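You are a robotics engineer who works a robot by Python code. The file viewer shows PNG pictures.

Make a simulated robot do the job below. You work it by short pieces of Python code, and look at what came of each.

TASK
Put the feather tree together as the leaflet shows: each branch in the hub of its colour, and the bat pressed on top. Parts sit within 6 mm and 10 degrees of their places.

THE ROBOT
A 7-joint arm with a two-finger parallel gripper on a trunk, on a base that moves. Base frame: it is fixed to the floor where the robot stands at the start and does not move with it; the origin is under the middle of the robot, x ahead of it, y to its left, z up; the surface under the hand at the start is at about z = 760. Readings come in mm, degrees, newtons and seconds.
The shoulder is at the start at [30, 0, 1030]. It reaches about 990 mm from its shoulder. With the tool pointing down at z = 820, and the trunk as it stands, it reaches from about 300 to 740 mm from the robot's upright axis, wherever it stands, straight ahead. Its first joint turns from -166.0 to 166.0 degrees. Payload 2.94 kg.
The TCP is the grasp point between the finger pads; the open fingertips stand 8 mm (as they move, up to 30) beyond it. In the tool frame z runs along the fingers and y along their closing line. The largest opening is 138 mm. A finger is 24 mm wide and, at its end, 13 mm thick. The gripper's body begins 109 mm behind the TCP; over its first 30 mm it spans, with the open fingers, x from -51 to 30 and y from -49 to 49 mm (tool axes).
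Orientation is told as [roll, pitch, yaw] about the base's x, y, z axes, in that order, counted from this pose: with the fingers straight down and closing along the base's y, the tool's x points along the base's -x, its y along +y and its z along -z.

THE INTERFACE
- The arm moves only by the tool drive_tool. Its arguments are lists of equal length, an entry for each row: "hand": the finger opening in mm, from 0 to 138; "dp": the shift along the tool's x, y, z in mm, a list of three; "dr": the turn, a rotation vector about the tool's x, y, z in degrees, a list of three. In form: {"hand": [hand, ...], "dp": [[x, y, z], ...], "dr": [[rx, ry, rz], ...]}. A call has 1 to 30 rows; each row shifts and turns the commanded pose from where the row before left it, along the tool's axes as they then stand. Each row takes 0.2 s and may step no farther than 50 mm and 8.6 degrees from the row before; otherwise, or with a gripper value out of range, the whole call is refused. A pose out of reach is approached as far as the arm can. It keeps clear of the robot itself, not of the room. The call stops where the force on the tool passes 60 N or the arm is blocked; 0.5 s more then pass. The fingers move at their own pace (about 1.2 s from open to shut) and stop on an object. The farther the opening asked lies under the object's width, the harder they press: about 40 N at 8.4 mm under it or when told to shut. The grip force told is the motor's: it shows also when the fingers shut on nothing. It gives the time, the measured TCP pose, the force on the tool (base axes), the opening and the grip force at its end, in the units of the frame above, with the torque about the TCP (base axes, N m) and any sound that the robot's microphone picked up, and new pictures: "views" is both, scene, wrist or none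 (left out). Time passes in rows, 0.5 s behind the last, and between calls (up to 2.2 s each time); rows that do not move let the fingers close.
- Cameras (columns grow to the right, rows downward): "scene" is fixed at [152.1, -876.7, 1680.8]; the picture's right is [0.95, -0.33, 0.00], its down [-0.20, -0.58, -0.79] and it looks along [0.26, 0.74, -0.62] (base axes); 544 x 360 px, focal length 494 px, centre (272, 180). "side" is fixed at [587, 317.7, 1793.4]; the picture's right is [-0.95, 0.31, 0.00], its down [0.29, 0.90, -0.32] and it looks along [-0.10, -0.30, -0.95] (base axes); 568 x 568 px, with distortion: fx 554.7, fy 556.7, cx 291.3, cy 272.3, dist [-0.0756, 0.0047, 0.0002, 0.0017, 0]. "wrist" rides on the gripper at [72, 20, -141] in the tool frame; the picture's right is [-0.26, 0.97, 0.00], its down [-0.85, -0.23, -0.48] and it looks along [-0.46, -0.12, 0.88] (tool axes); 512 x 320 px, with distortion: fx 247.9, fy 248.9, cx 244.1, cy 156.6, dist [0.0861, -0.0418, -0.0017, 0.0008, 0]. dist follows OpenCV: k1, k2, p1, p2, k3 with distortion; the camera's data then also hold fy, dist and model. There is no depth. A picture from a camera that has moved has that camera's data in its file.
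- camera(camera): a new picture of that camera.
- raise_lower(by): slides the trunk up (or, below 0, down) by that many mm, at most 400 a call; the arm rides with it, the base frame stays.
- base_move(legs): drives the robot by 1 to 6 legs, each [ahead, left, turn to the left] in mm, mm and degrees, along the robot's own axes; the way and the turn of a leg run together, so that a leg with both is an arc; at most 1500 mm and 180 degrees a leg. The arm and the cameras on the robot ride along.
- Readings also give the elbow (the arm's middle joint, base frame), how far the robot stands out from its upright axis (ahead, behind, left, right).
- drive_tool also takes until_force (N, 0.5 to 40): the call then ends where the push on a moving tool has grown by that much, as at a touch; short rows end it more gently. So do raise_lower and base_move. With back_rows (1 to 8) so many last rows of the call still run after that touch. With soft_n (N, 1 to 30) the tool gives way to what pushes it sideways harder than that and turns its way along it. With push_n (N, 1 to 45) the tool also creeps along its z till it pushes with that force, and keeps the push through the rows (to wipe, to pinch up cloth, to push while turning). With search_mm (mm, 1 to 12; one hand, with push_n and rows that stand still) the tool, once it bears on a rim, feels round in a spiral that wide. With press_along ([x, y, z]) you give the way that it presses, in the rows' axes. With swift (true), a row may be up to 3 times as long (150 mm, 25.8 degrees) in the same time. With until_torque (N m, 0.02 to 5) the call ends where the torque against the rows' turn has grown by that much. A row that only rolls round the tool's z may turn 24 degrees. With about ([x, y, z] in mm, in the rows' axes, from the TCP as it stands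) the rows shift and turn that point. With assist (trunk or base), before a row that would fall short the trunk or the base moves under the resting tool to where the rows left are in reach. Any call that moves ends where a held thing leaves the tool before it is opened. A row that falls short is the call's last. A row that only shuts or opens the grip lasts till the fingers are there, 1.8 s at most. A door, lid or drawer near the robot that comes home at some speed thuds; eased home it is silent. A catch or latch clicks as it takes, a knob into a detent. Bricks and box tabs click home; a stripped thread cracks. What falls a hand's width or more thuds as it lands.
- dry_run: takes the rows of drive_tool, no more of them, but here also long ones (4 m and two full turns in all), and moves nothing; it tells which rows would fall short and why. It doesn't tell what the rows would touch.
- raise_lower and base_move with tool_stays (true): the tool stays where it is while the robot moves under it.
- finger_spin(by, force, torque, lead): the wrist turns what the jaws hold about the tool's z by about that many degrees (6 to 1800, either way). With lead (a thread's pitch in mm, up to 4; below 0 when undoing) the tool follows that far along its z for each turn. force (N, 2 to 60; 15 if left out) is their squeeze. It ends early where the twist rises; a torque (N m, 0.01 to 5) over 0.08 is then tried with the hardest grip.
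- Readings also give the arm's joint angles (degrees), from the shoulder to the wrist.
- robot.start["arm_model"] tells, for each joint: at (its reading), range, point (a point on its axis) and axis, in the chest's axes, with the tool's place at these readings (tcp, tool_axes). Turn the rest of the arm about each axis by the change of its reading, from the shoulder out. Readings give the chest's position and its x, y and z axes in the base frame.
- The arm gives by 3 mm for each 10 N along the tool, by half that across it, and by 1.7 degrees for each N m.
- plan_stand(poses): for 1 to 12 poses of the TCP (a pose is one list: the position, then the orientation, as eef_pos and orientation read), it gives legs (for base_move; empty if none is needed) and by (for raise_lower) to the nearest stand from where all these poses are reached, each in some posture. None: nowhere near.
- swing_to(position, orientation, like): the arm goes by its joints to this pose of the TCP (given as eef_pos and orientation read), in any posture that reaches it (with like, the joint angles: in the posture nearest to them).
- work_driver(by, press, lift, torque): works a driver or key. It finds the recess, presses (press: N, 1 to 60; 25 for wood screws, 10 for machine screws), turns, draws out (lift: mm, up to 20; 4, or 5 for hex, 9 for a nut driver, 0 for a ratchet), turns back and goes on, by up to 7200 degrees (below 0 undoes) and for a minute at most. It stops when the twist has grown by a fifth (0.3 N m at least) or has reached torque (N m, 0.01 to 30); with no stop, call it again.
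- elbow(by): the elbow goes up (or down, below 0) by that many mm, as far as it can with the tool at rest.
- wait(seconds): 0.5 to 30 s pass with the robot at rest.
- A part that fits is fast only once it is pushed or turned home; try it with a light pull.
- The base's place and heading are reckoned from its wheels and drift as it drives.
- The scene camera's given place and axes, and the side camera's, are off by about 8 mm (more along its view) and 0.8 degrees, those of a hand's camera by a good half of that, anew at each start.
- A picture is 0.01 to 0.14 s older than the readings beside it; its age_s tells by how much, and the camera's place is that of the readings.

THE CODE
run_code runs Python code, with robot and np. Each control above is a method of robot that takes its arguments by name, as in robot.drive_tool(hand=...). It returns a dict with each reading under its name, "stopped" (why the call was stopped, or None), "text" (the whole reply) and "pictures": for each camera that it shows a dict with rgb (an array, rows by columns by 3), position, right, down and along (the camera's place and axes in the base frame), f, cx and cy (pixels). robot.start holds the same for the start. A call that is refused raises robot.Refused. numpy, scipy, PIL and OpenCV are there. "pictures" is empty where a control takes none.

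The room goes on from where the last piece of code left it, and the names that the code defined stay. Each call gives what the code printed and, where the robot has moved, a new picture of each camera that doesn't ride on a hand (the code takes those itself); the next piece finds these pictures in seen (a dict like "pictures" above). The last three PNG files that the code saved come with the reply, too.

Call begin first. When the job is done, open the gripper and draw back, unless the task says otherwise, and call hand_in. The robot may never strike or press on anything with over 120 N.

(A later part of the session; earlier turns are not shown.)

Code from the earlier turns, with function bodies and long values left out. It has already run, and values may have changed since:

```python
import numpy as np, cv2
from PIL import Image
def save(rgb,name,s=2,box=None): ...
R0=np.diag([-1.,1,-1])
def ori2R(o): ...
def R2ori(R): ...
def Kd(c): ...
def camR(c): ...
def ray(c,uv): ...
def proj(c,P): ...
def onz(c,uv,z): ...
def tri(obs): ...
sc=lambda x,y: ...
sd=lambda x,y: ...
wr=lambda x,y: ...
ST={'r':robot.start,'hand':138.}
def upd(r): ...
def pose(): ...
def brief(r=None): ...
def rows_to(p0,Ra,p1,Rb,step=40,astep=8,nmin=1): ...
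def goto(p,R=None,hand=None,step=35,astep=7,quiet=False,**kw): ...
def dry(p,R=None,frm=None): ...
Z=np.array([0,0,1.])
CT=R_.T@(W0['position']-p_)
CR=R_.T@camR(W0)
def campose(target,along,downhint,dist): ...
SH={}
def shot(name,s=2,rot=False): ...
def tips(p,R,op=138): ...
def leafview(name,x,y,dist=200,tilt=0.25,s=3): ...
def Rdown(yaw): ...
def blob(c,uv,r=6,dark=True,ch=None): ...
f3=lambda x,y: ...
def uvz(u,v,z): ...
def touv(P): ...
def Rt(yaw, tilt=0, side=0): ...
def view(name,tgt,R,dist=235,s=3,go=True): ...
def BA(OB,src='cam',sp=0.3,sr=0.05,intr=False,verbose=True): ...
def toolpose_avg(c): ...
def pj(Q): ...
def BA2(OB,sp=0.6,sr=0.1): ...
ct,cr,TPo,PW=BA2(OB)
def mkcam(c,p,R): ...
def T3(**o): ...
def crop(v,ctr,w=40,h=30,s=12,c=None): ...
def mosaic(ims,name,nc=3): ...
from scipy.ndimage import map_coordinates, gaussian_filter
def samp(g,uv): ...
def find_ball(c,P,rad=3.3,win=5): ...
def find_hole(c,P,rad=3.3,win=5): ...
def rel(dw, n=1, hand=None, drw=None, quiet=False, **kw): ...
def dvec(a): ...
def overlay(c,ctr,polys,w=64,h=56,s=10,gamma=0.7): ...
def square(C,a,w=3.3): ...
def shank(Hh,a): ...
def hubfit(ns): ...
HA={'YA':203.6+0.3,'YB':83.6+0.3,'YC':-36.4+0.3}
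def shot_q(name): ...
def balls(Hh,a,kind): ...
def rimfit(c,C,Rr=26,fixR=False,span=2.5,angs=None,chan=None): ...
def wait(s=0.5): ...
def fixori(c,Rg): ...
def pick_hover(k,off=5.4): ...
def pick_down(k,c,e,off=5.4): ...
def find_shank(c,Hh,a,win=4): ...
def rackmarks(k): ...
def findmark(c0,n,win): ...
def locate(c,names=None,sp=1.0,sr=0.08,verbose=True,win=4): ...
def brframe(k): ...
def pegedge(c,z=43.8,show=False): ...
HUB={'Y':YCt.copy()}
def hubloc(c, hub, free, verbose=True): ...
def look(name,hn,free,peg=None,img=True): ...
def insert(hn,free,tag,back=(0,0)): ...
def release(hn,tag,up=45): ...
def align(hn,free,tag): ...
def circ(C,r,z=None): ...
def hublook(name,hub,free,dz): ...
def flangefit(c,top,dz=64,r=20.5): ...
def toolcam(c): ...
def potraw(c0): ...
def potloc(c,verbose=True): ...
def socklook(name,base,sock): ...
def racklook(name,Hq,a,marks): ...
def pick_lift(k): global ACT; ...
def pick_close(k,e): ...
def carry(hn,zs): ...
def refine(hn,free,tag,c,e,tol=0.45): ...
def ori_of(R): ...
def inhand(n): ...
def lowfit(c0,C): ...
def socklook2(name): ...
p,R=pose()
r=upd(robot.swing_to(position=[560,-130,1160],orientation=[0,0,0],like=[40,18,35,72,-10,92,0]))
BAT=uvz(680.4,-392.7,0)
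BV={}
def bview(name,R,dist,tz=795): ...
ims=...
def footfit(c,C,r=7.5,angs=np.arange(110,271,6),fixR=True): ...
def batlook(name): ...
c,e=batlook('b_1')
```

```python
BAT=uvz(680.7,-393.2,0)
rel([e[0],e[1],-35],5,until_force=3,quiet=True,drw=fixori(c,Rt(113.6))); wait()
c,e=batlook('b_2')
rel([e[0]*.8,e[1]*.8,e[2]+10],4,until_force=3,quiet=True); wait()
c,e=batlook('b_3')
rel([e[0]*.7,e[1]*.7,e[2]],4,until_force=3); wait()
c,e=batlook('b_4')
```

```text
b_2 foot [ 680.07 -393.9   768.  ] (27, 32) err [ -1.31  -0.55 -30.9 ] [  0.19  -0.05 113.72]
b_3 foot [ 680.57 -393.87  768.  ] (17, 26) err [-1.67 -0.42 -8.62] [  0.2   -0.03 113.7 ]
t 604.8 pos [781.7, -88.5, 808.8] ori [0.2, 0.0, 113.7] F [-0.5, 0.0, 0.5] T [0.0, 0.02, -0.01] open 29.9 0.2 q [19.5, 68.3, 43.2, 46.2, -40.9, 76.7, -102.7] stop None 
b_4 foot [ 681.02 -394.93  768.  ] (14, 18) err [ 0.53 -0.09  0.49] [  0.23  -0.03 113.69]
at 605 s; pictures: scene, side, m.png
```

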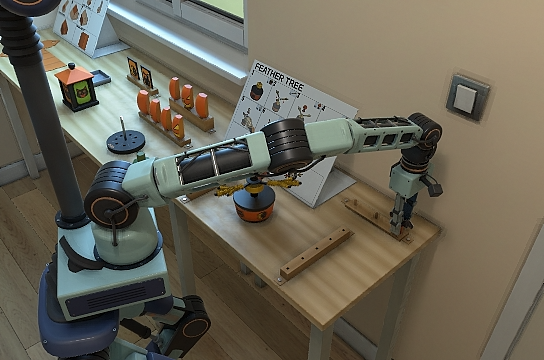

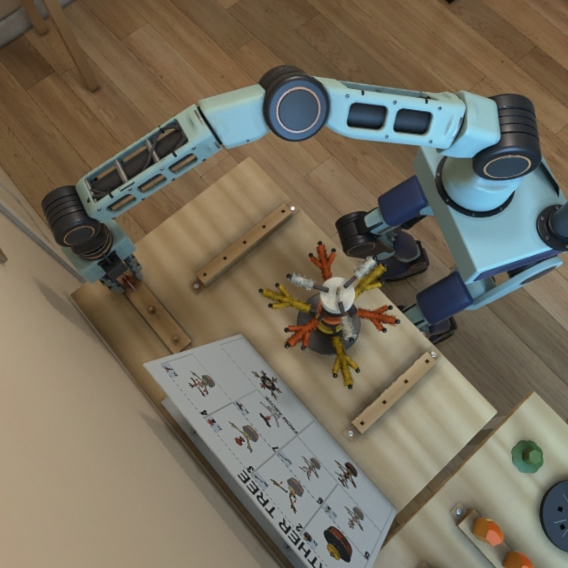

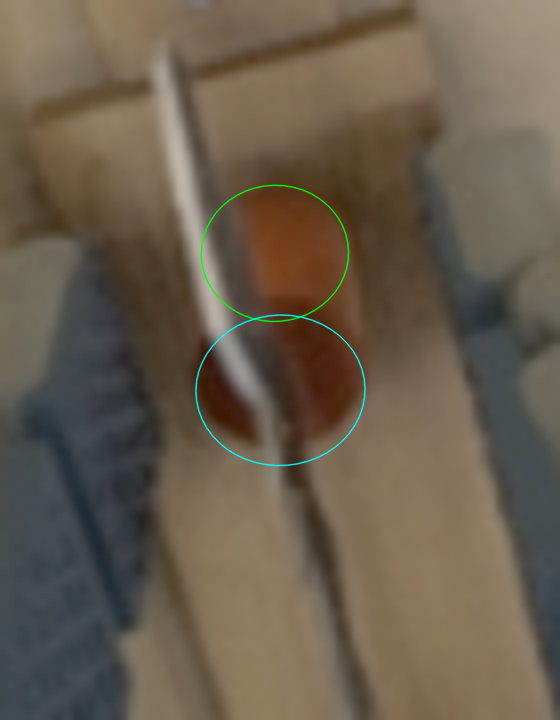

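```python
rel([e[0]*.6,e[1]*.6,-0.6],1,quiet=True,hand=22)
rel([0,0,0],8,hand=5); wait(); brief()
s=shot_q('b_5'); gB=mkcam(s,*toolpose_avg(s)); print(touv(gB['tp']),R2ori(gB['tR']))
r=rel([0,0,12],6,until_force=15)
r=rel([0,0,30],6,until_force=15); wait()
s=shot_q('b_6'); 
ims=[]
for n in ['b_5','b_6']:
    cc=toolcam(SH[n]); C=R0@np.array([0,0,gB['tp'][2]-768])
    f=rimfit(cc,C,7.5,True,span=2,angs=np.arange(120,251,5)); print(n,R0.T@f[0],f[2:])
    ims.append(overlay(cc,C+Z*22,[(circ(C,7.5),(0,255,0)),(circ(C+Z*26,7.5),(0,255,255))],w=70,h=90,s=8,gamma=0.6))
mosaic(ims,'m.png',2)
```

```text
t 608.1 pos [782.9, -88.6, 809.8] ori [0.2, -0.1, 113.7] F [0.5, -0.3, 0.8] T [0.01, 0.01, 0.01] open 15.8 39.7 q [19.3, 68.5, 43.2, 45.6, -40.9, 76.9, -102.9] stop None 
t 608.6 pos [782.9, -88.6, 809.8] ori [0.2, -0.1, 113.7] F [0.6, -0.1, 0.8] T [-0.03, 0.03, 0.0] open 15.8 39.7 q [19.3, 68.5, 43.2, 45.6, -40.9, 76.9, -102.9] stop None 
[ 681.25 -394.7   809.43] [  0.21  -0.04 113.71]
t 610.3 pos [781.3, -87.1, 822.2] ori [0.2, -0.1, 113.7] F [1.6, -0.4, -0.1] T [0.01, -0.01, 0.01] open 15.8 39.7 q [19.2, 67.6, 43.3, 45.3, -40.5, 78.0, -103.0] stop None 
t 612.0 pos [782.0, -88.2, 851.5] ori [0.2, -0.1, 113.7] F [-0.2, 0.2, -0.2] T [0.04, -0.01, 0.02] open 15.8 39.6 q [18.7, 66.0, 43.5, 43.2, -39.6, 81.1, -103.8] stop None 
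b_5 [-0.36 -0.26 41.43] (8, 19)
b_6 [-0.67  0.33 41.43] (14, 26)
at 613 s; pictures: scene, side, m.png
```

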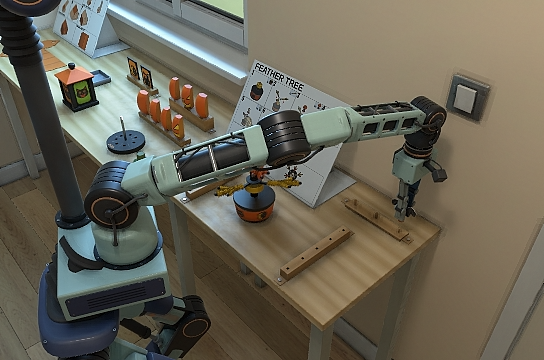

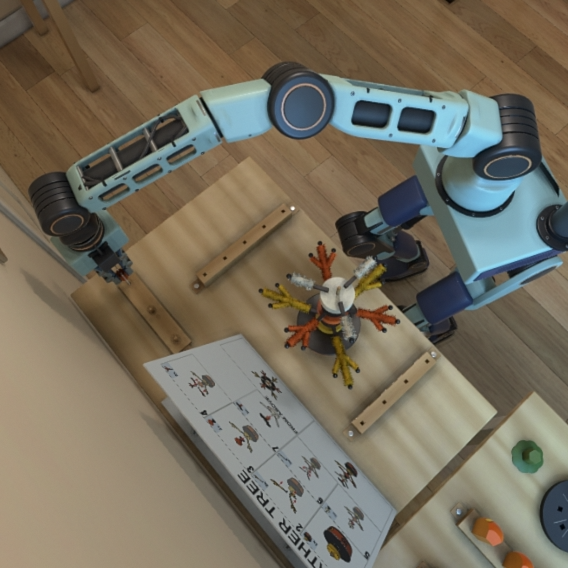

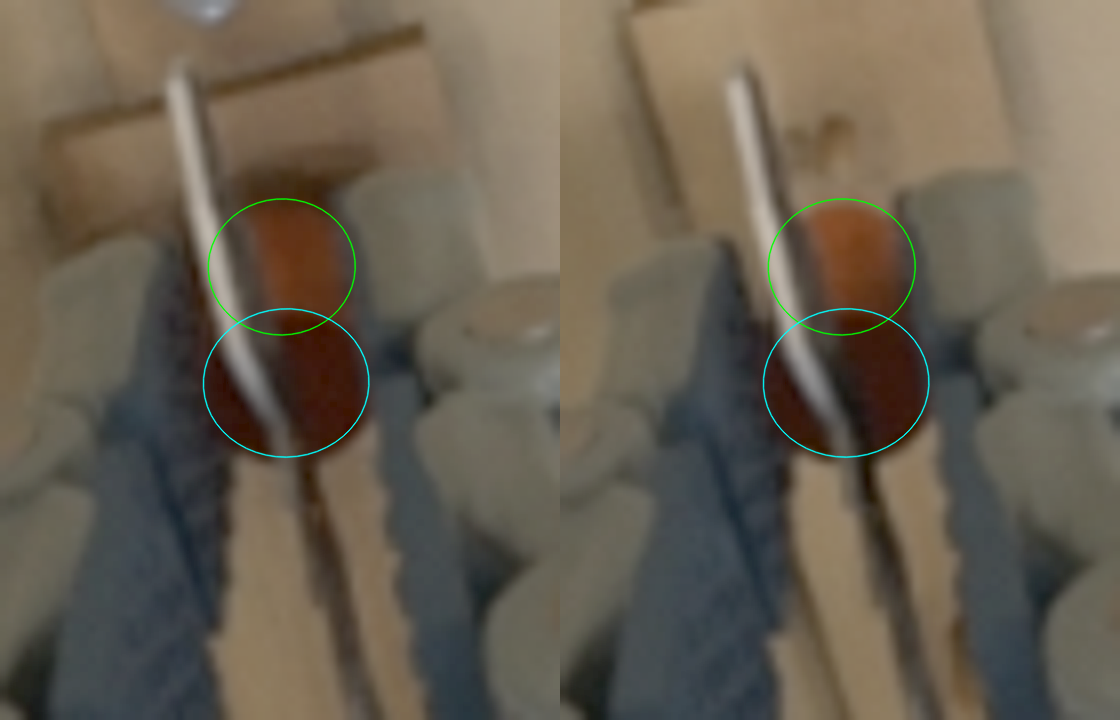

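```python
SOCKB=np.array([-1.0,0.2,41.4]); WC2=HUB['W'].copy()
goto(uvz(650,-380,950),quiet=True,step=20)
goto(uvz(540,-300,1135),quiet=True)
Rg=Rt(114.6)
goto(WC2+Z*(41.4+30+50),Rg); wait(); print(ST['r']['elbow'])
def toplook(name,hz=30):
    s=shot_q(name); p,R=toolpose_avg(s); c0=mkcam(s,p,R)
    f=rimfit(c0,WC2,26,True,span=3); f=rimfit(c0,f[0],26,True,span=1.3); dl,k2,m2=lowfit(c0,f[0] if f[2]>10 else WC2); dl=dl+((f[0]-WC2) if f[2]>10 else 0)
    print(name,'top rim',(f[0]-WC2)[:2],f[2:],'low rim',dl[:2],k2,m2,'pot',potraw(c0))
    d=(f[0]-WC2)*0.5+dl*0.5 if f[2]>14 else dl
    c=mkcam(s,p-d,R); sk=c['tp']+c['tR']@SOCKB; e=WC2-sk; print('   hub top - foot',e,'tool',c['tR'].T@e,R2ori(c['tR']))
    Image.fromarray(overlay(c,WC2+Z*12,[(circ(WC2,26),(0,255,255)),(circ(WC2,26,WC2[2]-18.7),(0,255,255)),(circ(WC2,3),(0,255,0)),(circ(WC2,3,WC2[2]+hz),(0,255,0)),(circ(sk,7.9),(255,0,0))],w=100,h=100,s=8)).save('m.png')
    return c,e
c,e=toplook('b_7'); save(c['rgb'],'w.png',2)
```

```text
t 618.4 pos [444.2, 113.7, 1124.1] ori [-0.1, 0.5, 114.1] F [0.5, -0.4, -0.3] T [0.05, 0.02, 0.03] open 15.8 40.3 q [71.0, 11.4, 106.7, 96.7, -11.4, 86.7, -77.6] stop None 
[157.0, -87.8, 1383.3]
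b_7 top rim [-0.53 -0.04] (27, 37) low rim [-0.41 -0.18] 61 64 pot (array([ 0.62, -0.29,  0.  ]), 39, 67)
   hub top - foot [  1.47   1.56 -78.65] tool [-1.28 -1.88 78.64] [ -0.07   0.33 114.17]
at 619 s; pictures: scene, side, m.png, w.png
```

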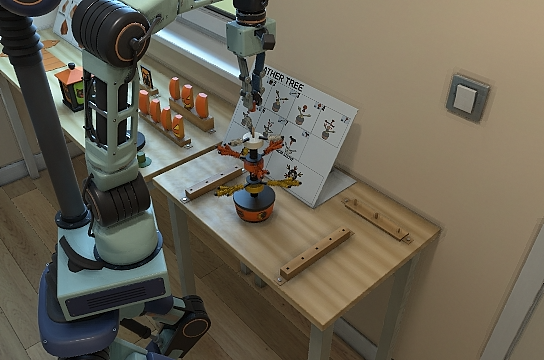

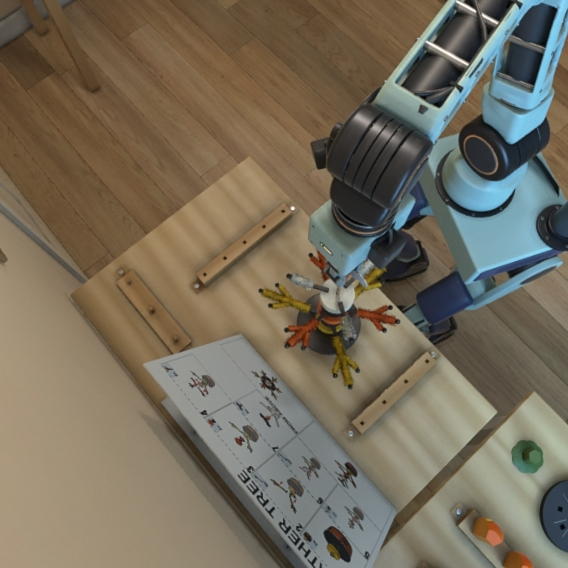

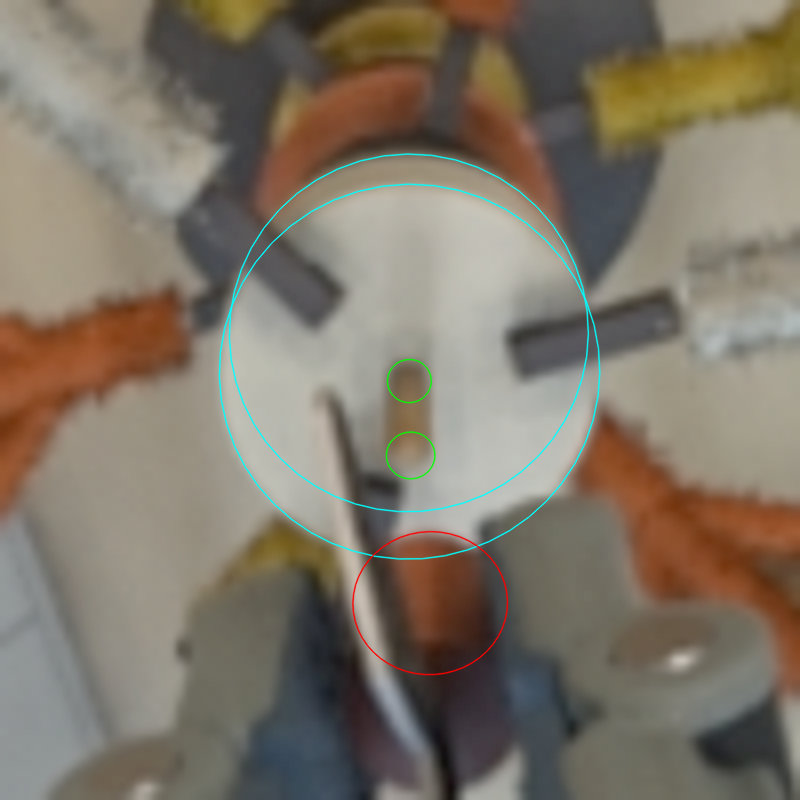

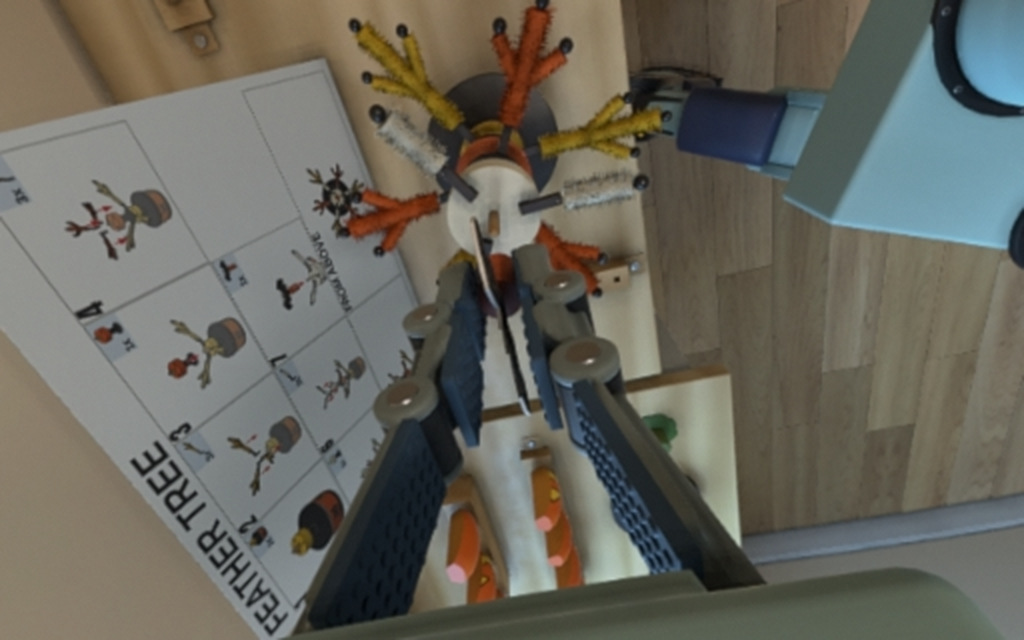

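```python
def sleeve_edges(n):
    cc=toolcam(SH[n]); img=np.asarray(cc['rgb']).astype(float); out=[]
    for y in [-1,0,1,2,3,4]:
        xs=np.arange(2,11,0.1); P=np.stack([xs,0*xs+y,0*xs+41.4],1)@R0.T
        pr=samp(img[:,:,1],proj(cc,P)); gr=np.gradient(gaussian_filter(pr,2)); w=np.clip(gr-0.6*gr.max(),0,None); xe=(w*xs).sum()/w.sum()
        out.append((y,round(xe,2),round(xe-np.sqrt(7.9**2-(y-0.2)**2),2)))
    far=[]
    for y in [-5,-4,3,4,5]:
        xs=np.arange(-13,-3,0.1); P=np.stack([xs,0*xs+y,0*xs+17.4],1)@R0.T
        pr=samp(img[:,:,1],proj(cc,P)); gr=-np.gradient(gaussian_filter(pr,2)); w=np.clip(gr-0.6*gr.max(),0,None); xe=(w*xs).sum()/w.sum()
        far.append((y,round(xe,2),round(xe+np.sqrt(7.9**2-(y-0.2)**2),2)))
    print(n,np.array(out).tolist(),'\n   far',np.array(far).tolist())
sleeve_edges('b_6'); sleeve_edges('b_7')
rel([e[0],e[1],e[2]+48],4,drw=fixori(c,Rg),quiet=True,until_force=2); wait()
c,e=toplook('b_8'); sleeve_edges('b_8')
rel([e[0]*.7,e[1]*.7,e[2]+39],2,quiet=True,until_force=2); wait()
c,e=toplook('b_9')
rel([e[0]*.7,e[1]*.7,e[2]+33],2,quiet=True,until_force=2); wait()
c,e=toplook('b_10')
```

```text
b_6 [[-1.0, 6.88, -0.93], [0.0, 6.83, -1.07], [1.0, 6.74, -1.12], [2.0, 6.75, -0.94], [3.0, 6.28, -1.11], [4.0, 5.69, -1.24]] 
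   far [[-5.0, -7.88, -1.93], [-4.0, -8.53, -1.84], [3.0, -8.91, -1.53], [4.0, -8.33, -1.4], [5.0, -7.76, -1.49]]
b_7 [[-1.0, 6.62, -1.19], [0.0, 6.77, -1.13], [1.0, 6.59, -1.27], [2.0, 6.44, -1.26], [3.0, 5.98, -1.41], [4.0, 5.61, -1.32]] 
   far [[-5.0, -8.01, -2.06], [-4.0, -8.55, -1.86], [3.0, -9.11, -1.72], [4.0, -8.56, -1.63], [5.0, -7.98, -1.71]]
b_8 top rim [-0.58 -0.11] (19, 29) low rim [-0.28 -0.57] 62 64 pot (array([ 0.58, -0.77,  0.  ]), 48, 79)
   hub top - foot [ -0.52  -1.57 -47.55] tool [ 1.37  1.16 47.54] [ -0.04  -0.19 114.67]
b_8 [[-1.0, 7.91, 0.1], [0.0, 6.78, -1.12], [1.0, 6.51, -1.34], [2.0, 6.28, -1.41], [3.0, 5.93, -1.45], [4.0, 5.32, -1.61]] 
   far [[-5.0, -8.12, -2.17], [-4.0, -8.57, -1.88], [3.0, -9.26, -1.87], [4.0, -9.27, -2.35], [5.0, -9.29, -3.01]]
b_9 top rim [-0.76 -0.67] (15, 26) low rim [-0.5  -0.52] 60 62 pot (array([ 0.22, -0.84,  0.  ]), 43, 76)
   hub top - foot [ -0.64  -0.3  -38.98] tool [ 0.12  0.74 38.98] [ -0.04  -0.18 114.66]
b_10 top rim [0.72 0.43] (13, 23) low rim [ 1.12 -0.27] 61 64 pot (array([ 1.91, -0.4 ,  0.  ]), 41, 78)
   hub top - foot [  0.44  -0.53 -33.13] tool [ 0.79 -0.15 33.13] [ -0.04  -0.22 114.63]
at 624 s; pictures: scene, side, m.png
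```

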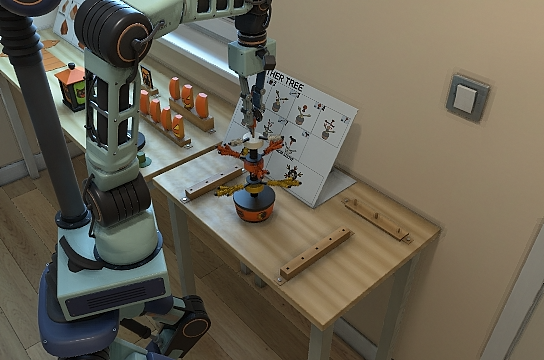

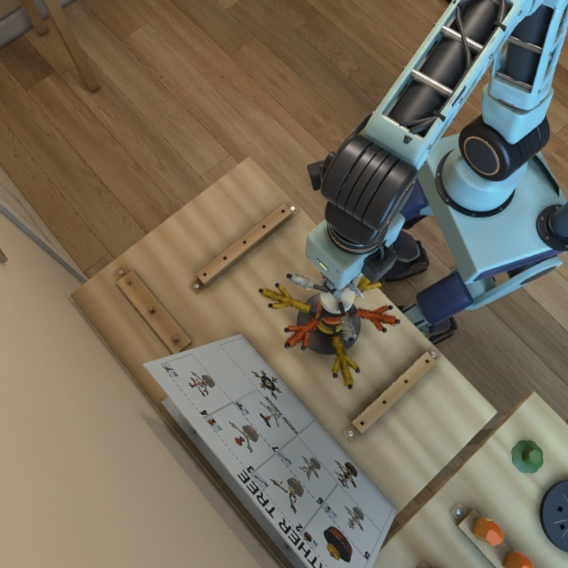

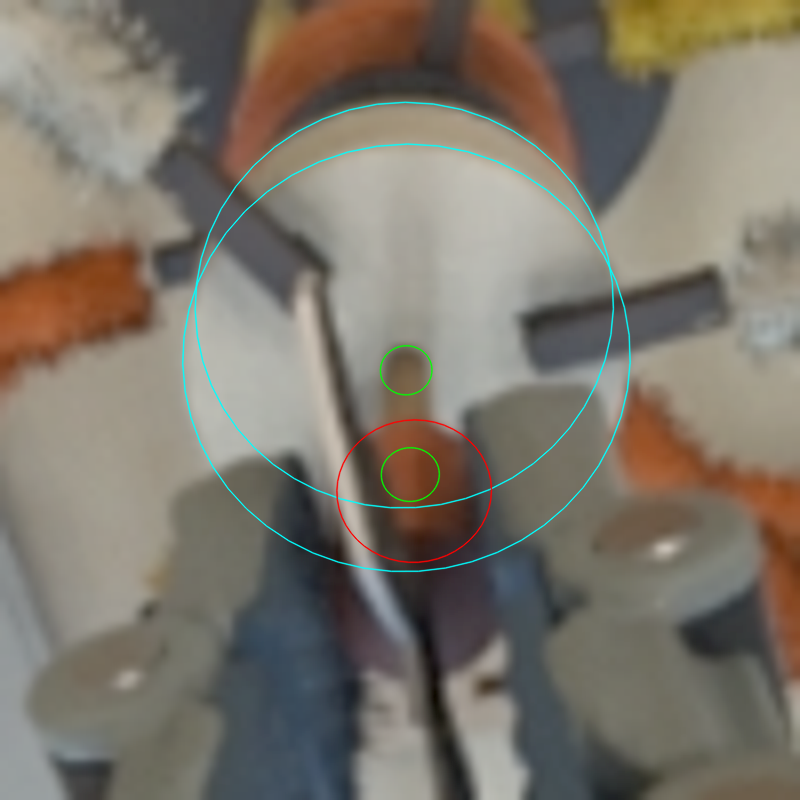

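```python
SOCKB=np.array([-1.25,0.15,41.4]); e=WC2-(c['tp']+c['tR']@SOCKB)
rel([e[0]*.7,e[1]*.7,e[2]+30],2,quiet=True,until_force=2); wait()
c,e=toplook('b_11')
for i in range(4):
    if np.hypot(e[0],e[1])<0.45: break
    rel([e[0]*.6,e[1]*.6,0],1,quiet=True); wait(); c,e=toplook('b_12')
if np.hypot(e[0],e[1])<0.7:
    r=rel([e[0]*.3,e[1]*.3,-14],20,until_force=2.5); print(r['text'][-300:])
    c,e=toplook('b_13')
```

```text
b_11 top rim [-0.5   0.83] (13, 23) low rim [-0.33  0.95] 56 61 pot (array([0.61, 0.85, 0.  ]), 43, 76)
   hub top - foot [ -0.28   0.15 -30.61] tool [-0.13  0.23 30.61] [ -0.08  -0.23 114.63]
t 629.4 pos [445.4, 115.2, 1061.9] ori [-0.1, -0.2, 114.6] F [-0.4, -0.1, -0.8] T [-0.02, -0.03, -0.03] open 15.8 39.7 q [68.6, 10.7, 101.5, 105.8, -10.6, 76.5, -79.1] stop None 
81.8]
joints allow a turn about the tool's z of: [260.0, -140.0]
trunk travel left (down, up): [-248.0, 206.0]
robot x, y, heading: [76.7, -40.2, 0.1]
stands out: [426.0, 283.0, 283.0, 283.0]
chest position: [76.2, -39.2, 1027.8]
chest axes: [[1.0, -0.0005, 0.0], [0.0005, 1.0, 0.0], [0.0, 0.0, 1.0]]
b_13 top rim [-0.45  5.25] (10, 24) low rim [-0.42 -0.51] 56 64 pot (array([ 0.55, -0.51,  0.  ]), 54, 75)
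   hub top - foot [  0.14   0.79 -16.11] tool [-0.6  -0.43 16.12] [ -0.07  -0.2  114.61]
at 629 s; pictures: scene, side, m.png
```

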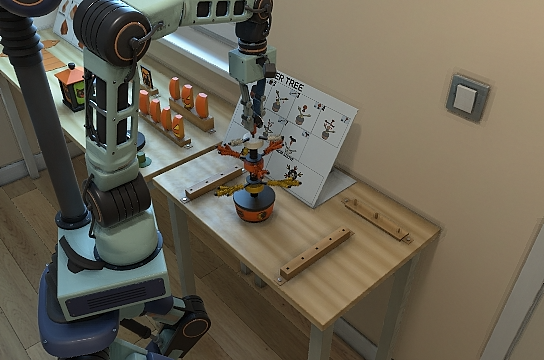

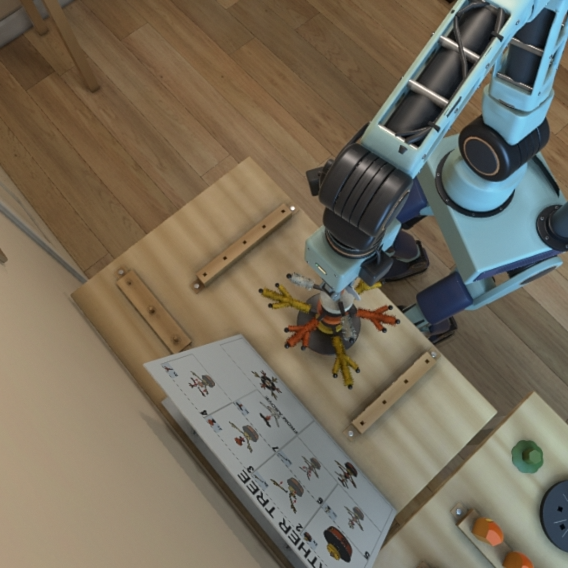

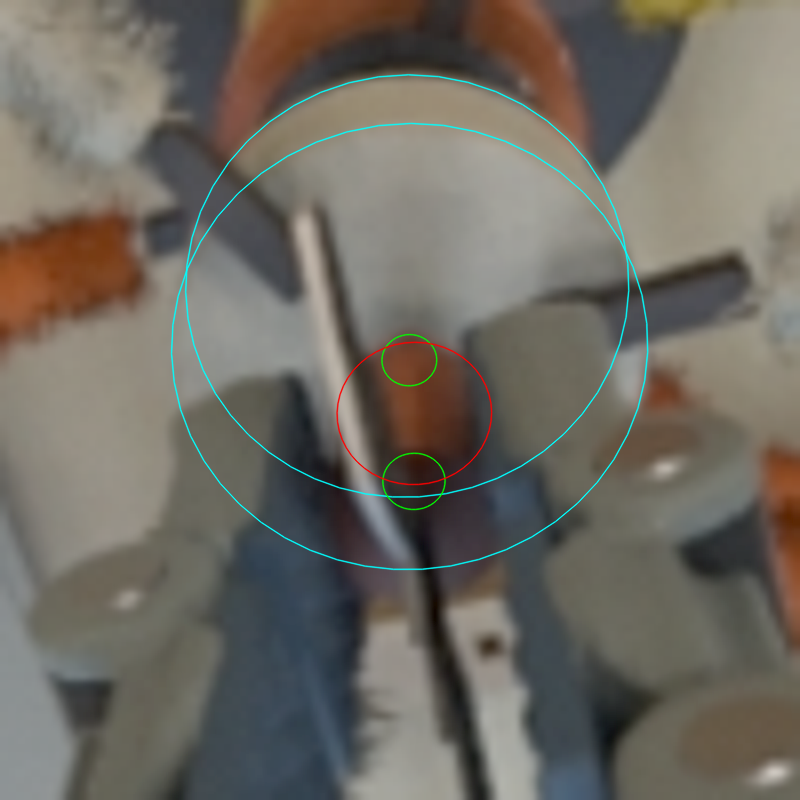

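```python
r=rel([0,0,-18],24,until_force=3); print(r['text'][-350:])
c,e=toplook('b_14')
```

```text
t 631.1 pos [445.1, 116.8, 1059.1] ori [0.0, -0.1, 114.6] F [0.2, -0.3, -0.1] T [-0.07, 0.0, 0.0] open 15.8 40.3 q [68.0, 10.5, 100.9, 106.1, -10.4, 76.1, -79.1] stop stopped in row 6: the force on the tool changed by as much as was asked; the commanded pose now lies on the row's line, as far along as the tool got 
ading: [76.7, -40.2, 0.1]
stands out: [425.0, 283.0, 283.0, 283.0]
chest position: [76.2, -39.3, 1027.8]
chest axes: [[1.0, -0.0005, 0.0001], [0.0005, 1.0, 0.0001], [-0.0001, -0.0001, 1.0]]
heard: snap
stopped in row 6: the force on the tool changed by as much as was asked; the commanded pose now lies on the row's line, as far along as the tool got
b_14 top rim [-0.74  3.88] (12, 20) low rim [-0.44  0.59] 56 63 pot (array([0.61, 0.23, 0.  ]), 43, 78)
   hub top - foot [  0.28   0.33 -13.23] tool [-0.15 -0.39 13.23] [ -0.02  -0.12 114.63]
at 631 s; pictures: scene, side, m.png
```

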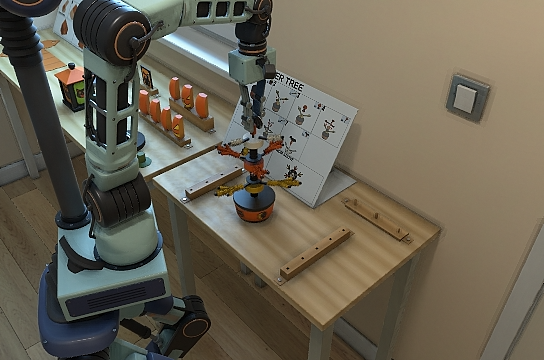

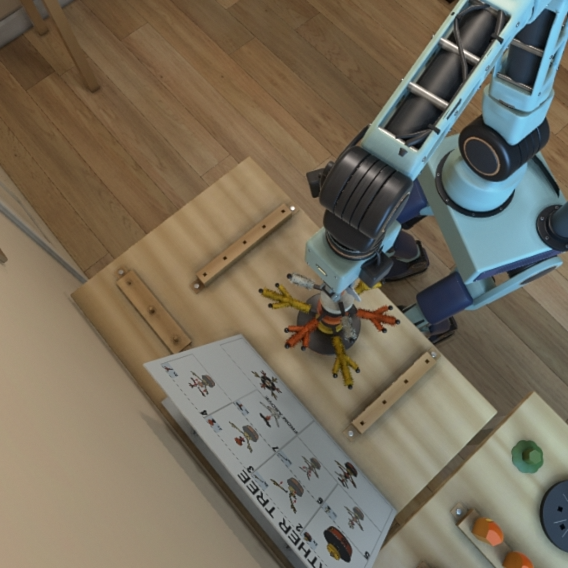

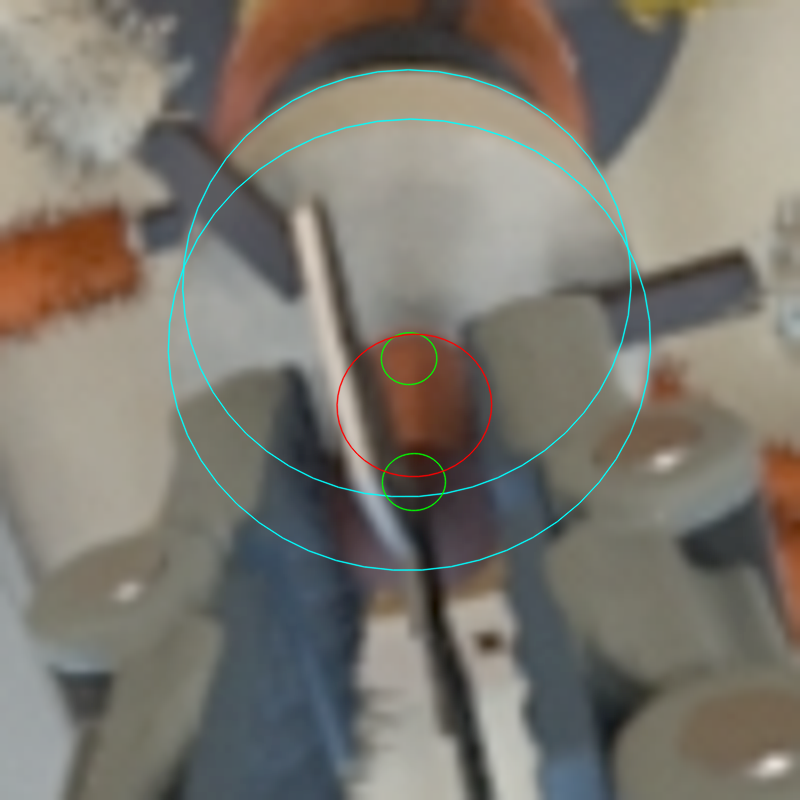

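```python
def heard(r): return [l for l in r['text'].split('\n') if l.startswith('heard')]
for F in [10,20]:
    r=rel([0,0,-14],24,until_force=F); print(heard(r))
    c,e=toplook('b_15_%d'%F); sleeve_edges('b_15_%d'%F)
```

```text
t 633.5 pos [445.6, 117.0, 1059.0] ori [0.0, -0.2, 114.6] F [-0.7, 0.4, -0.3] T [0.01, 0.02, 0.0] open 15.8 39.8 q [67.7, 10.5, 100.6, 106.0, -10.4, 76.1, -79.2] stop stopped in row 9: the force on the tool changed by as much as was asked; the commanded pose now lies on the row's line, as far along as the tool got 
[]
b_15_10 top rim [-0.33  3.42] (9, 18) low rim [-0.19  0.4 ] 60 63 pot (array([ 0.3 , -0.35,  0.  ]), 55, 77)
   hub top - foot [  0.04   0.2  -13.17] tool [-0.13 -0.13 13.17] [  0.02  -0.17 114.68]
b_15_10 [[-1.0, 6.84, -0.96], [0.0, 6.84, -1.05], [1.0, 6.89, -0.97], [2.0, 6.83, -0.86], [3.0, 6.67, -0.71], [4.0, 5.82, -1.11]] 
   far [[-5.0, -10.95, -5.01], [-4.0, -11.02, -4.32], [3.0, -11.04, -3.65], [4.0, -10.9, -3.98], [5.0, -11.08, -4.81]]
t 636.9 pos [447.2, 115.7, 1059.4] ori [0.0, -0.3, 114.6] F [-1.6, 0.4, 3.1] T [0.05, 0.07, -0.01] open 15.8 39.7 q [66.9, 10.5, 99.5, 105.8, -10.3, 76.1, -79.4] stop stopped in row 14: the force on the tool changed by as much as was asked; the commanded pose now lies on the row's line, as far along as the tool got 
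[]
b_15_20 top rim [0.58 3.06] (9, 20) low rim [ 0.87 -0.16] 58 62 pot (array([ 0.51, -0.85,  0.  ]), 58, 79)
   hub top - foot [ -0.32   0.35 -13.81] tool [-0.38  0.14 13.81] [  0.02  -0.29 114.62]
b_15_20 [[-1.0, 6.81, -1.0], [0.0, 6.81, -1.08], [1.0, 6.82, -1.04], [2.0, 6.93, -0.76], [3.0, 7.65, 0.26], [4.0, 5.84, -1.09]] 
   far [[-5.0, -10.87, -4.92], [-4.0, -10.25, -3.55], [3.0, -11.06, -3.67], [4.0, -10.87, -3.94], [5.0, -11.08, -4.81]]
at 637 s; pictures: scene, side, m.png
```

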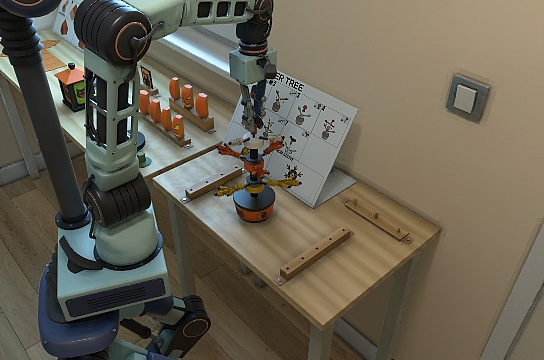

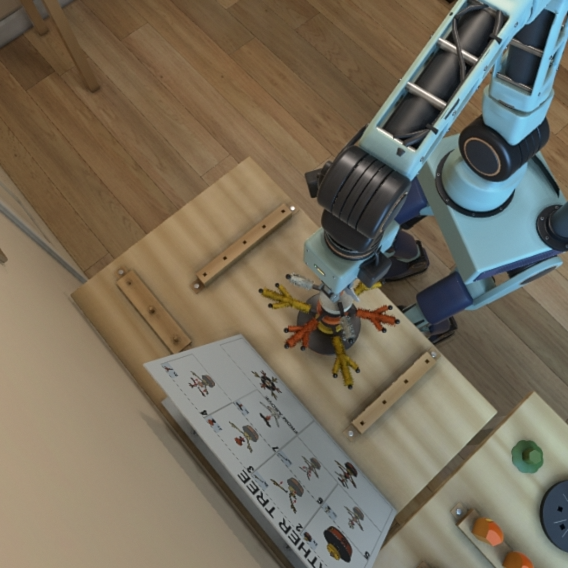

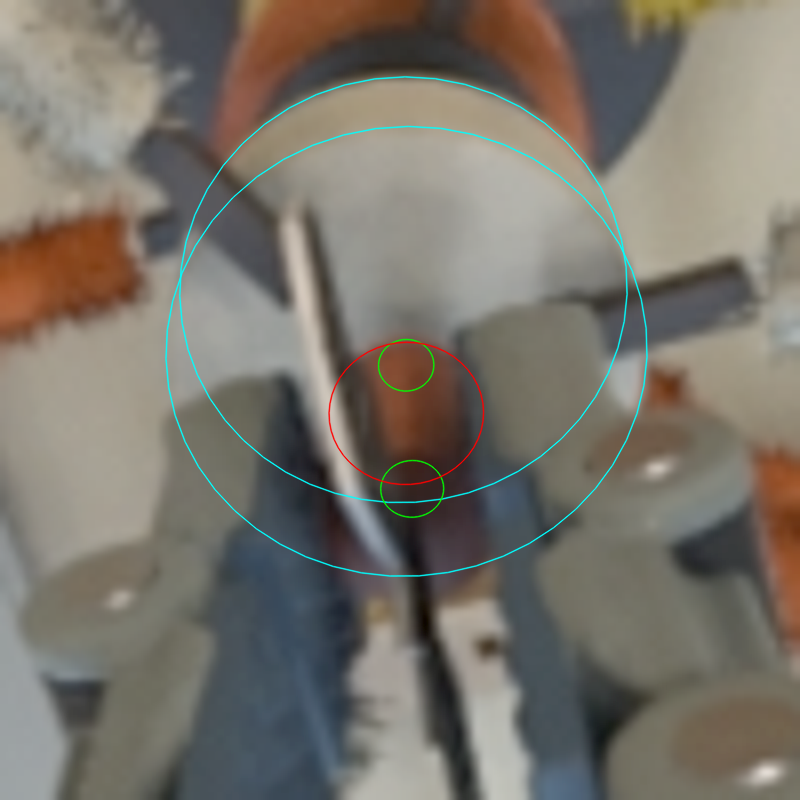

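```python
rel([-1.1,0.4,0.5],2); wait(1); brief()
c1,e1=toplook('b_16')
r=rel([0,0,4],8,until_force=4); print(heard(r)); wait(1); print(ST['r']['text'].split('\n')[3:6])
c2,e2=toplook('b_17')
A=SH['b_16']['rgb'];B=SH['b_17']['rgb']
def shift(A,B,x0,y0,w=22,h=16):
    a=cv2.cvtColor(A,cv2.COLOR_RGB2GRAY).astype(np.float32);b=cv2.cvtColor(B,cv2.COLOR_RGB2GRAY).astype(np.float32)
    a=cv2.resize(a,None,fx=5,fy=5,interpolation=cv2.INTER_CUBIC);b=cv2.resize(b,None,fx=5,fy=5,interpolation=cv2.INTER_CUBIC)
    t=a[(y0-h//2)*5:(y0+h//2)*5,(x0-w//2)*5:(x0+w//2)*5]; s=b[(y0-h//2-6)*5:(y0+h//2+6)*5,(x0-w//2-6)*5:(x0+w//2+6)*5]
    m=cv2.matchTemplate(s,t,cv2.TM_CCOEFF_NORMED); j=np.unravel_index(m.argmax(),m.shape); return (j[1]-30)/5,(j[0]-30)/5,round(float(m.max()),2)
for nm,P in [('white tip front',balls(PW['WA'],HA['WA'],'W')[0]),('white tip right',balls(PW['WC'],HA['WC'],'W')[0]),('orange tip rear',balls(PW['OA'],HA['OA'],'O')[0]),('yellow tip right',balls(PW['YC'],HA['YC'],'Y')[1])]:
    uv=proj(c1,P)[0]
    if 18<uv[0]<494 and 15<uv[1]<305: print(nm,'moved in picture',shift(A,B,int(uv[0]),int(uv[1])),'if it had stayed',(proj(c1,P-(c2['tp']-c1['tp'])*[0,0,1])[0]-uv).round(1))
save(np.hstack([A[:200,120:380],B[:200,120:380]]),'w.png',2.5)
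```

```text
t 637.5 pos [445.1, 116.7, 1059.5] ori [-0.1, -0.1, 114.6] F [-0.6, 0.0, -0.6] T [0.0, -0.03, -0.01] open 15.8 39.7 q [67.9, 10.7, 101.1, 106.1, -10.8, 76.1, -78.8] stop None 
t 638.5 pos [445.1, 116.8, 1059.5] ori [-0.1, -0.1, 114.6] F [0.9, 0.2, -1.1] T [-0.04, -0.01, -0.02] open 15.8 39.8 q [67.9, 10.7, 101.0, 106.1, -10.7, 76.1, -78.8] stop None 
b_16 top rim [-1.11  3.61] (9, 19) low rim [-0.99  0.97] 57 62 pot (array([ 0.04, -0.  ,  0.  ]), 55, 78)
   hub top - foot [ -0.17   0.24 -13.71] tool [-0.26  0.08 13.71] [ -0.08  -0.15 114.6 ]
t 640.5 pos [445.2, 116.7, 1062.7] ori [-0.1, -0.2, 114.6] F [0.6, -1.1, -2.1] T [-0.02, 0.02, -0.01] open 15.8 39.5 q [68.3, 11.0, 101.9, 105.6, -10.9, 76.8, -78.5] stop None 
[]
['contact_force: [-0.1, -0.5, 0.4]', 'mean force: [0.23, -0.29, -0.28]', 'wrist_torque: [0.02, 0.01, -0.01]']
b_17 top rim [-1.8   0.37] (8, 11) low rim [-1.35  1.66] 54 60 pot (array([ 0.74, -0.47,  0.  ]), 55, 75)
   hub top - foot [ -0.37   1.16 -17.29] tool [-1.14 -0.14 17.3 ] [ -0.05  -0.23 114.66]
white tip front moved in picture (np.float64(0.0), np.float64(0.0), 1.0) if it had stayed [-1.7 -1.5]
white tip right moved in picture (np.float64(0.0), np.float64(-0.2), 1.0) if it had stayed [ 1.3 -0.9]
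orange tip rear moved in picture (np.float64(0.6), np.float64(-1.0), 0.96) if it had stayed [ 1.  -1.3]
yellow tip right moved in picture (np.float64(0.0), np.float64(-0.8), 0.99) if it had stayed [ 0.8 -0.3]
at 642 s; pictures: scene, side, m.png, w.png
```

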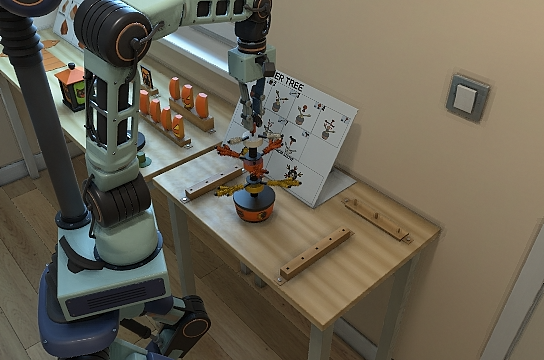

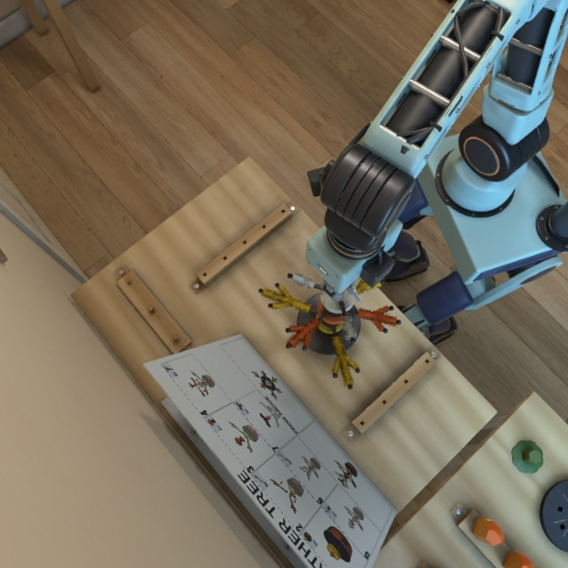

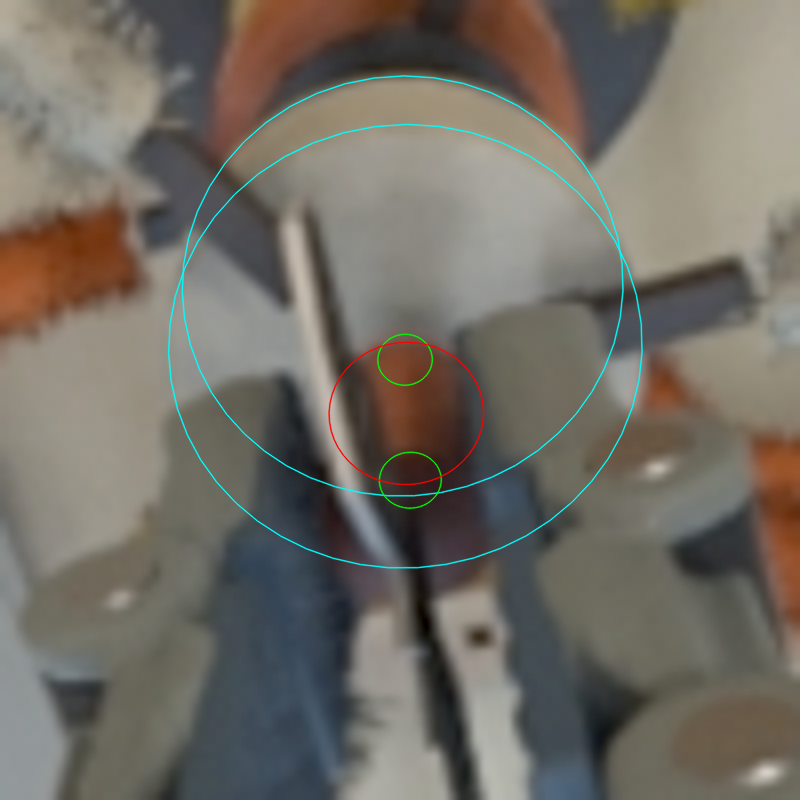

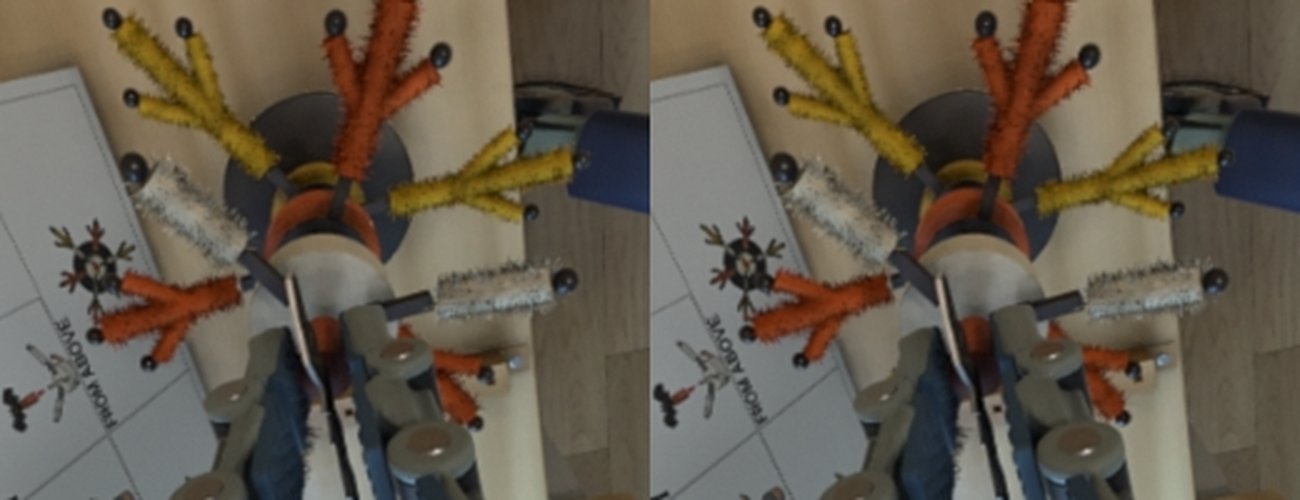

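```python
r=rel([0,0,-9],18,until_force=6); print(heard(r)); wait()
c,e=toplook('b_18')
rel([0,0,0],4,hand=32,quiet=True)
r=rel([0,0,30],5,until_force=3,quiet=True)
r=rel([0,0,60],3); wait()
rel([0,0,0],2,hand=110,quiet=True); wait()
s=shot('fin0',2)
```

```text
t 644.6 pos [444.9, 116.6, 1059.9] ori [-0.1, -0.2, 114.6] F [-0.3, -0.2, 0.4] T [0.0, -0.07, 0.02] open 15.8 40.2 q [67.8, 10.9, 101.1, 106.1, -10.9, 76.1, -78.6] stop stopped in row 13: the force on the tool changed by as much as was asked; the commanded pose now lies on the row's line, as far along as the tool got 
[]
b_18 top rim [0.91 0.03] (6, 11) low rim [-1.92  0.34] 59 61 pot (array([-0.04, -0.85,  0.  ]), 49, 79)
   hub top - foot [  0.06  -0.04 -13.33] tool [ 0.08 -0.02 13.33] [ -0.1   -0.07 114.65]
t 649.0 pos [445.6, 116.3, 1149.9] ori [-0.2, -0.1, 114.7] F [-0.4, 0.4, 0.8] T [0.01, 0.01, 0.03] open 31.8 0.0 q [68.8, 11.3, 104.9, 91.9, -10.8, 90.8, -78.5] stop None
at 651 s; pictures: scene, side, m.png, fin0.png
```

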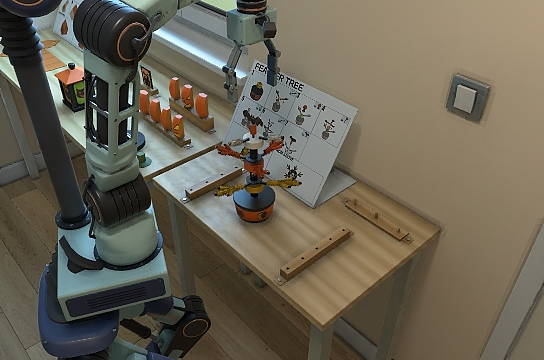

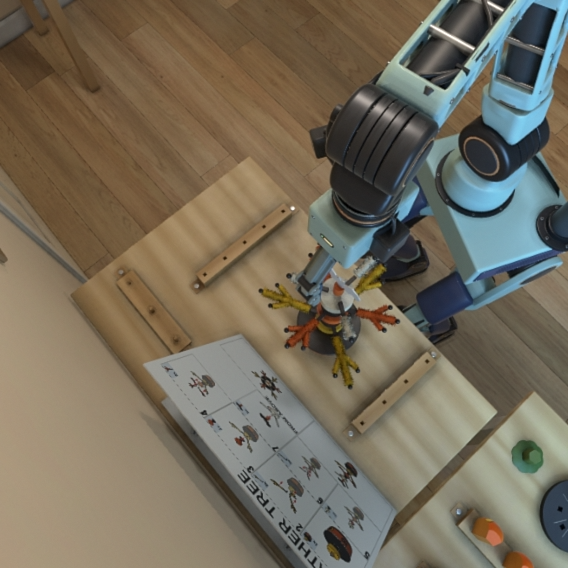

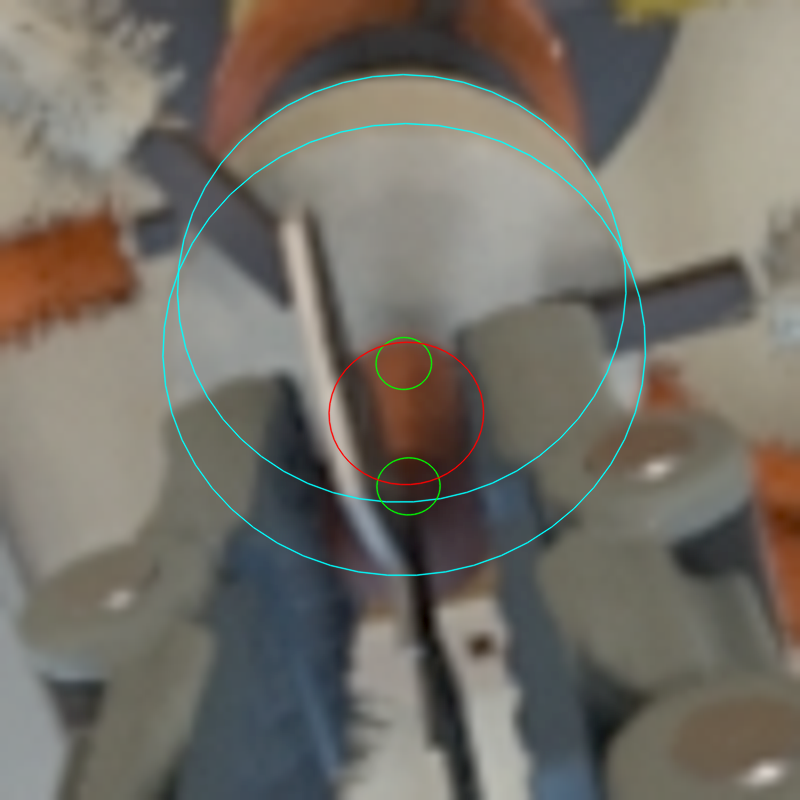

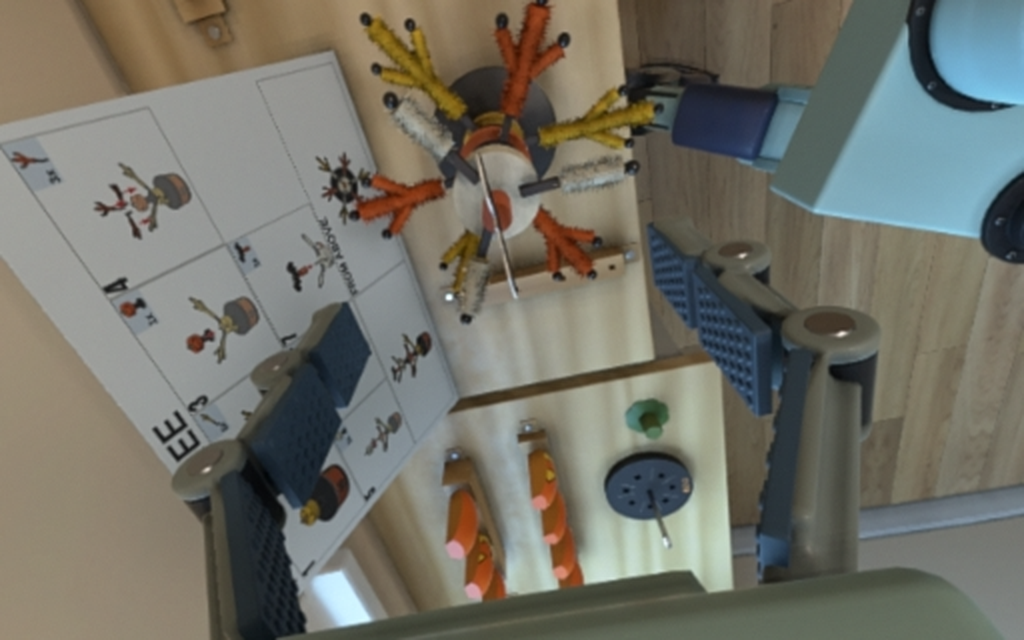

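```python
FV=[mkcam(SH['fin0'],*toolpose_avg(SH['fin0']))]
ST['hand']=138
def fview(name,R,dist,tz):
    tgt=np.array([445,117,tz]); pp=tgt-R@(CT+CR[:,2]*dist); print(touv(pp))
    return pp,R
p,R=pose(); goto([p[0],p[1],1180],quiet=True)
goto(uvz(430,-270,1180),Rt(100,15),quiet=True)
pp,R=fview('fin1',Rt(95,30),370,950); goto(pp,R,until_force=4); wait(); s=shot_q('fin1'); FV.append(mkcam(s,*toolpose_avg(s)))
im=s['rgb'][::-1,::-1]
a1=cv2.resize(im[40:290,150:390],None,fx=3.6,fy=3.6,interpolation=cv2.INTER_CUBIC)
L=SH['l3']['rgb'][::-1,::-1][240:320,225:297]; L2=SH['l1']['rgb'][::-1,::-1][212:282,150:213]
a2=cv2.resize(L,(810,900),interpolation=cv2.INTER_CUBIC)
Image.fromarray(np.hstack([a1,a2])).save('m.png')
```

```text
[ 370.98 -228.19 1060.21]
t 659.7 pos [430.7, -60.6, 1062.4] ori [-0.5, -29.7, 94.9] F [-0.4, 0.1, 1.4] T [0.02, -0.01, 0.03] open 137.4 0.0 q [101.5, 38.5, 105.8, 111.2, -7.2, 78.9, -85.8] stop None
at 660 s; pictures: scene, side, m.png
```

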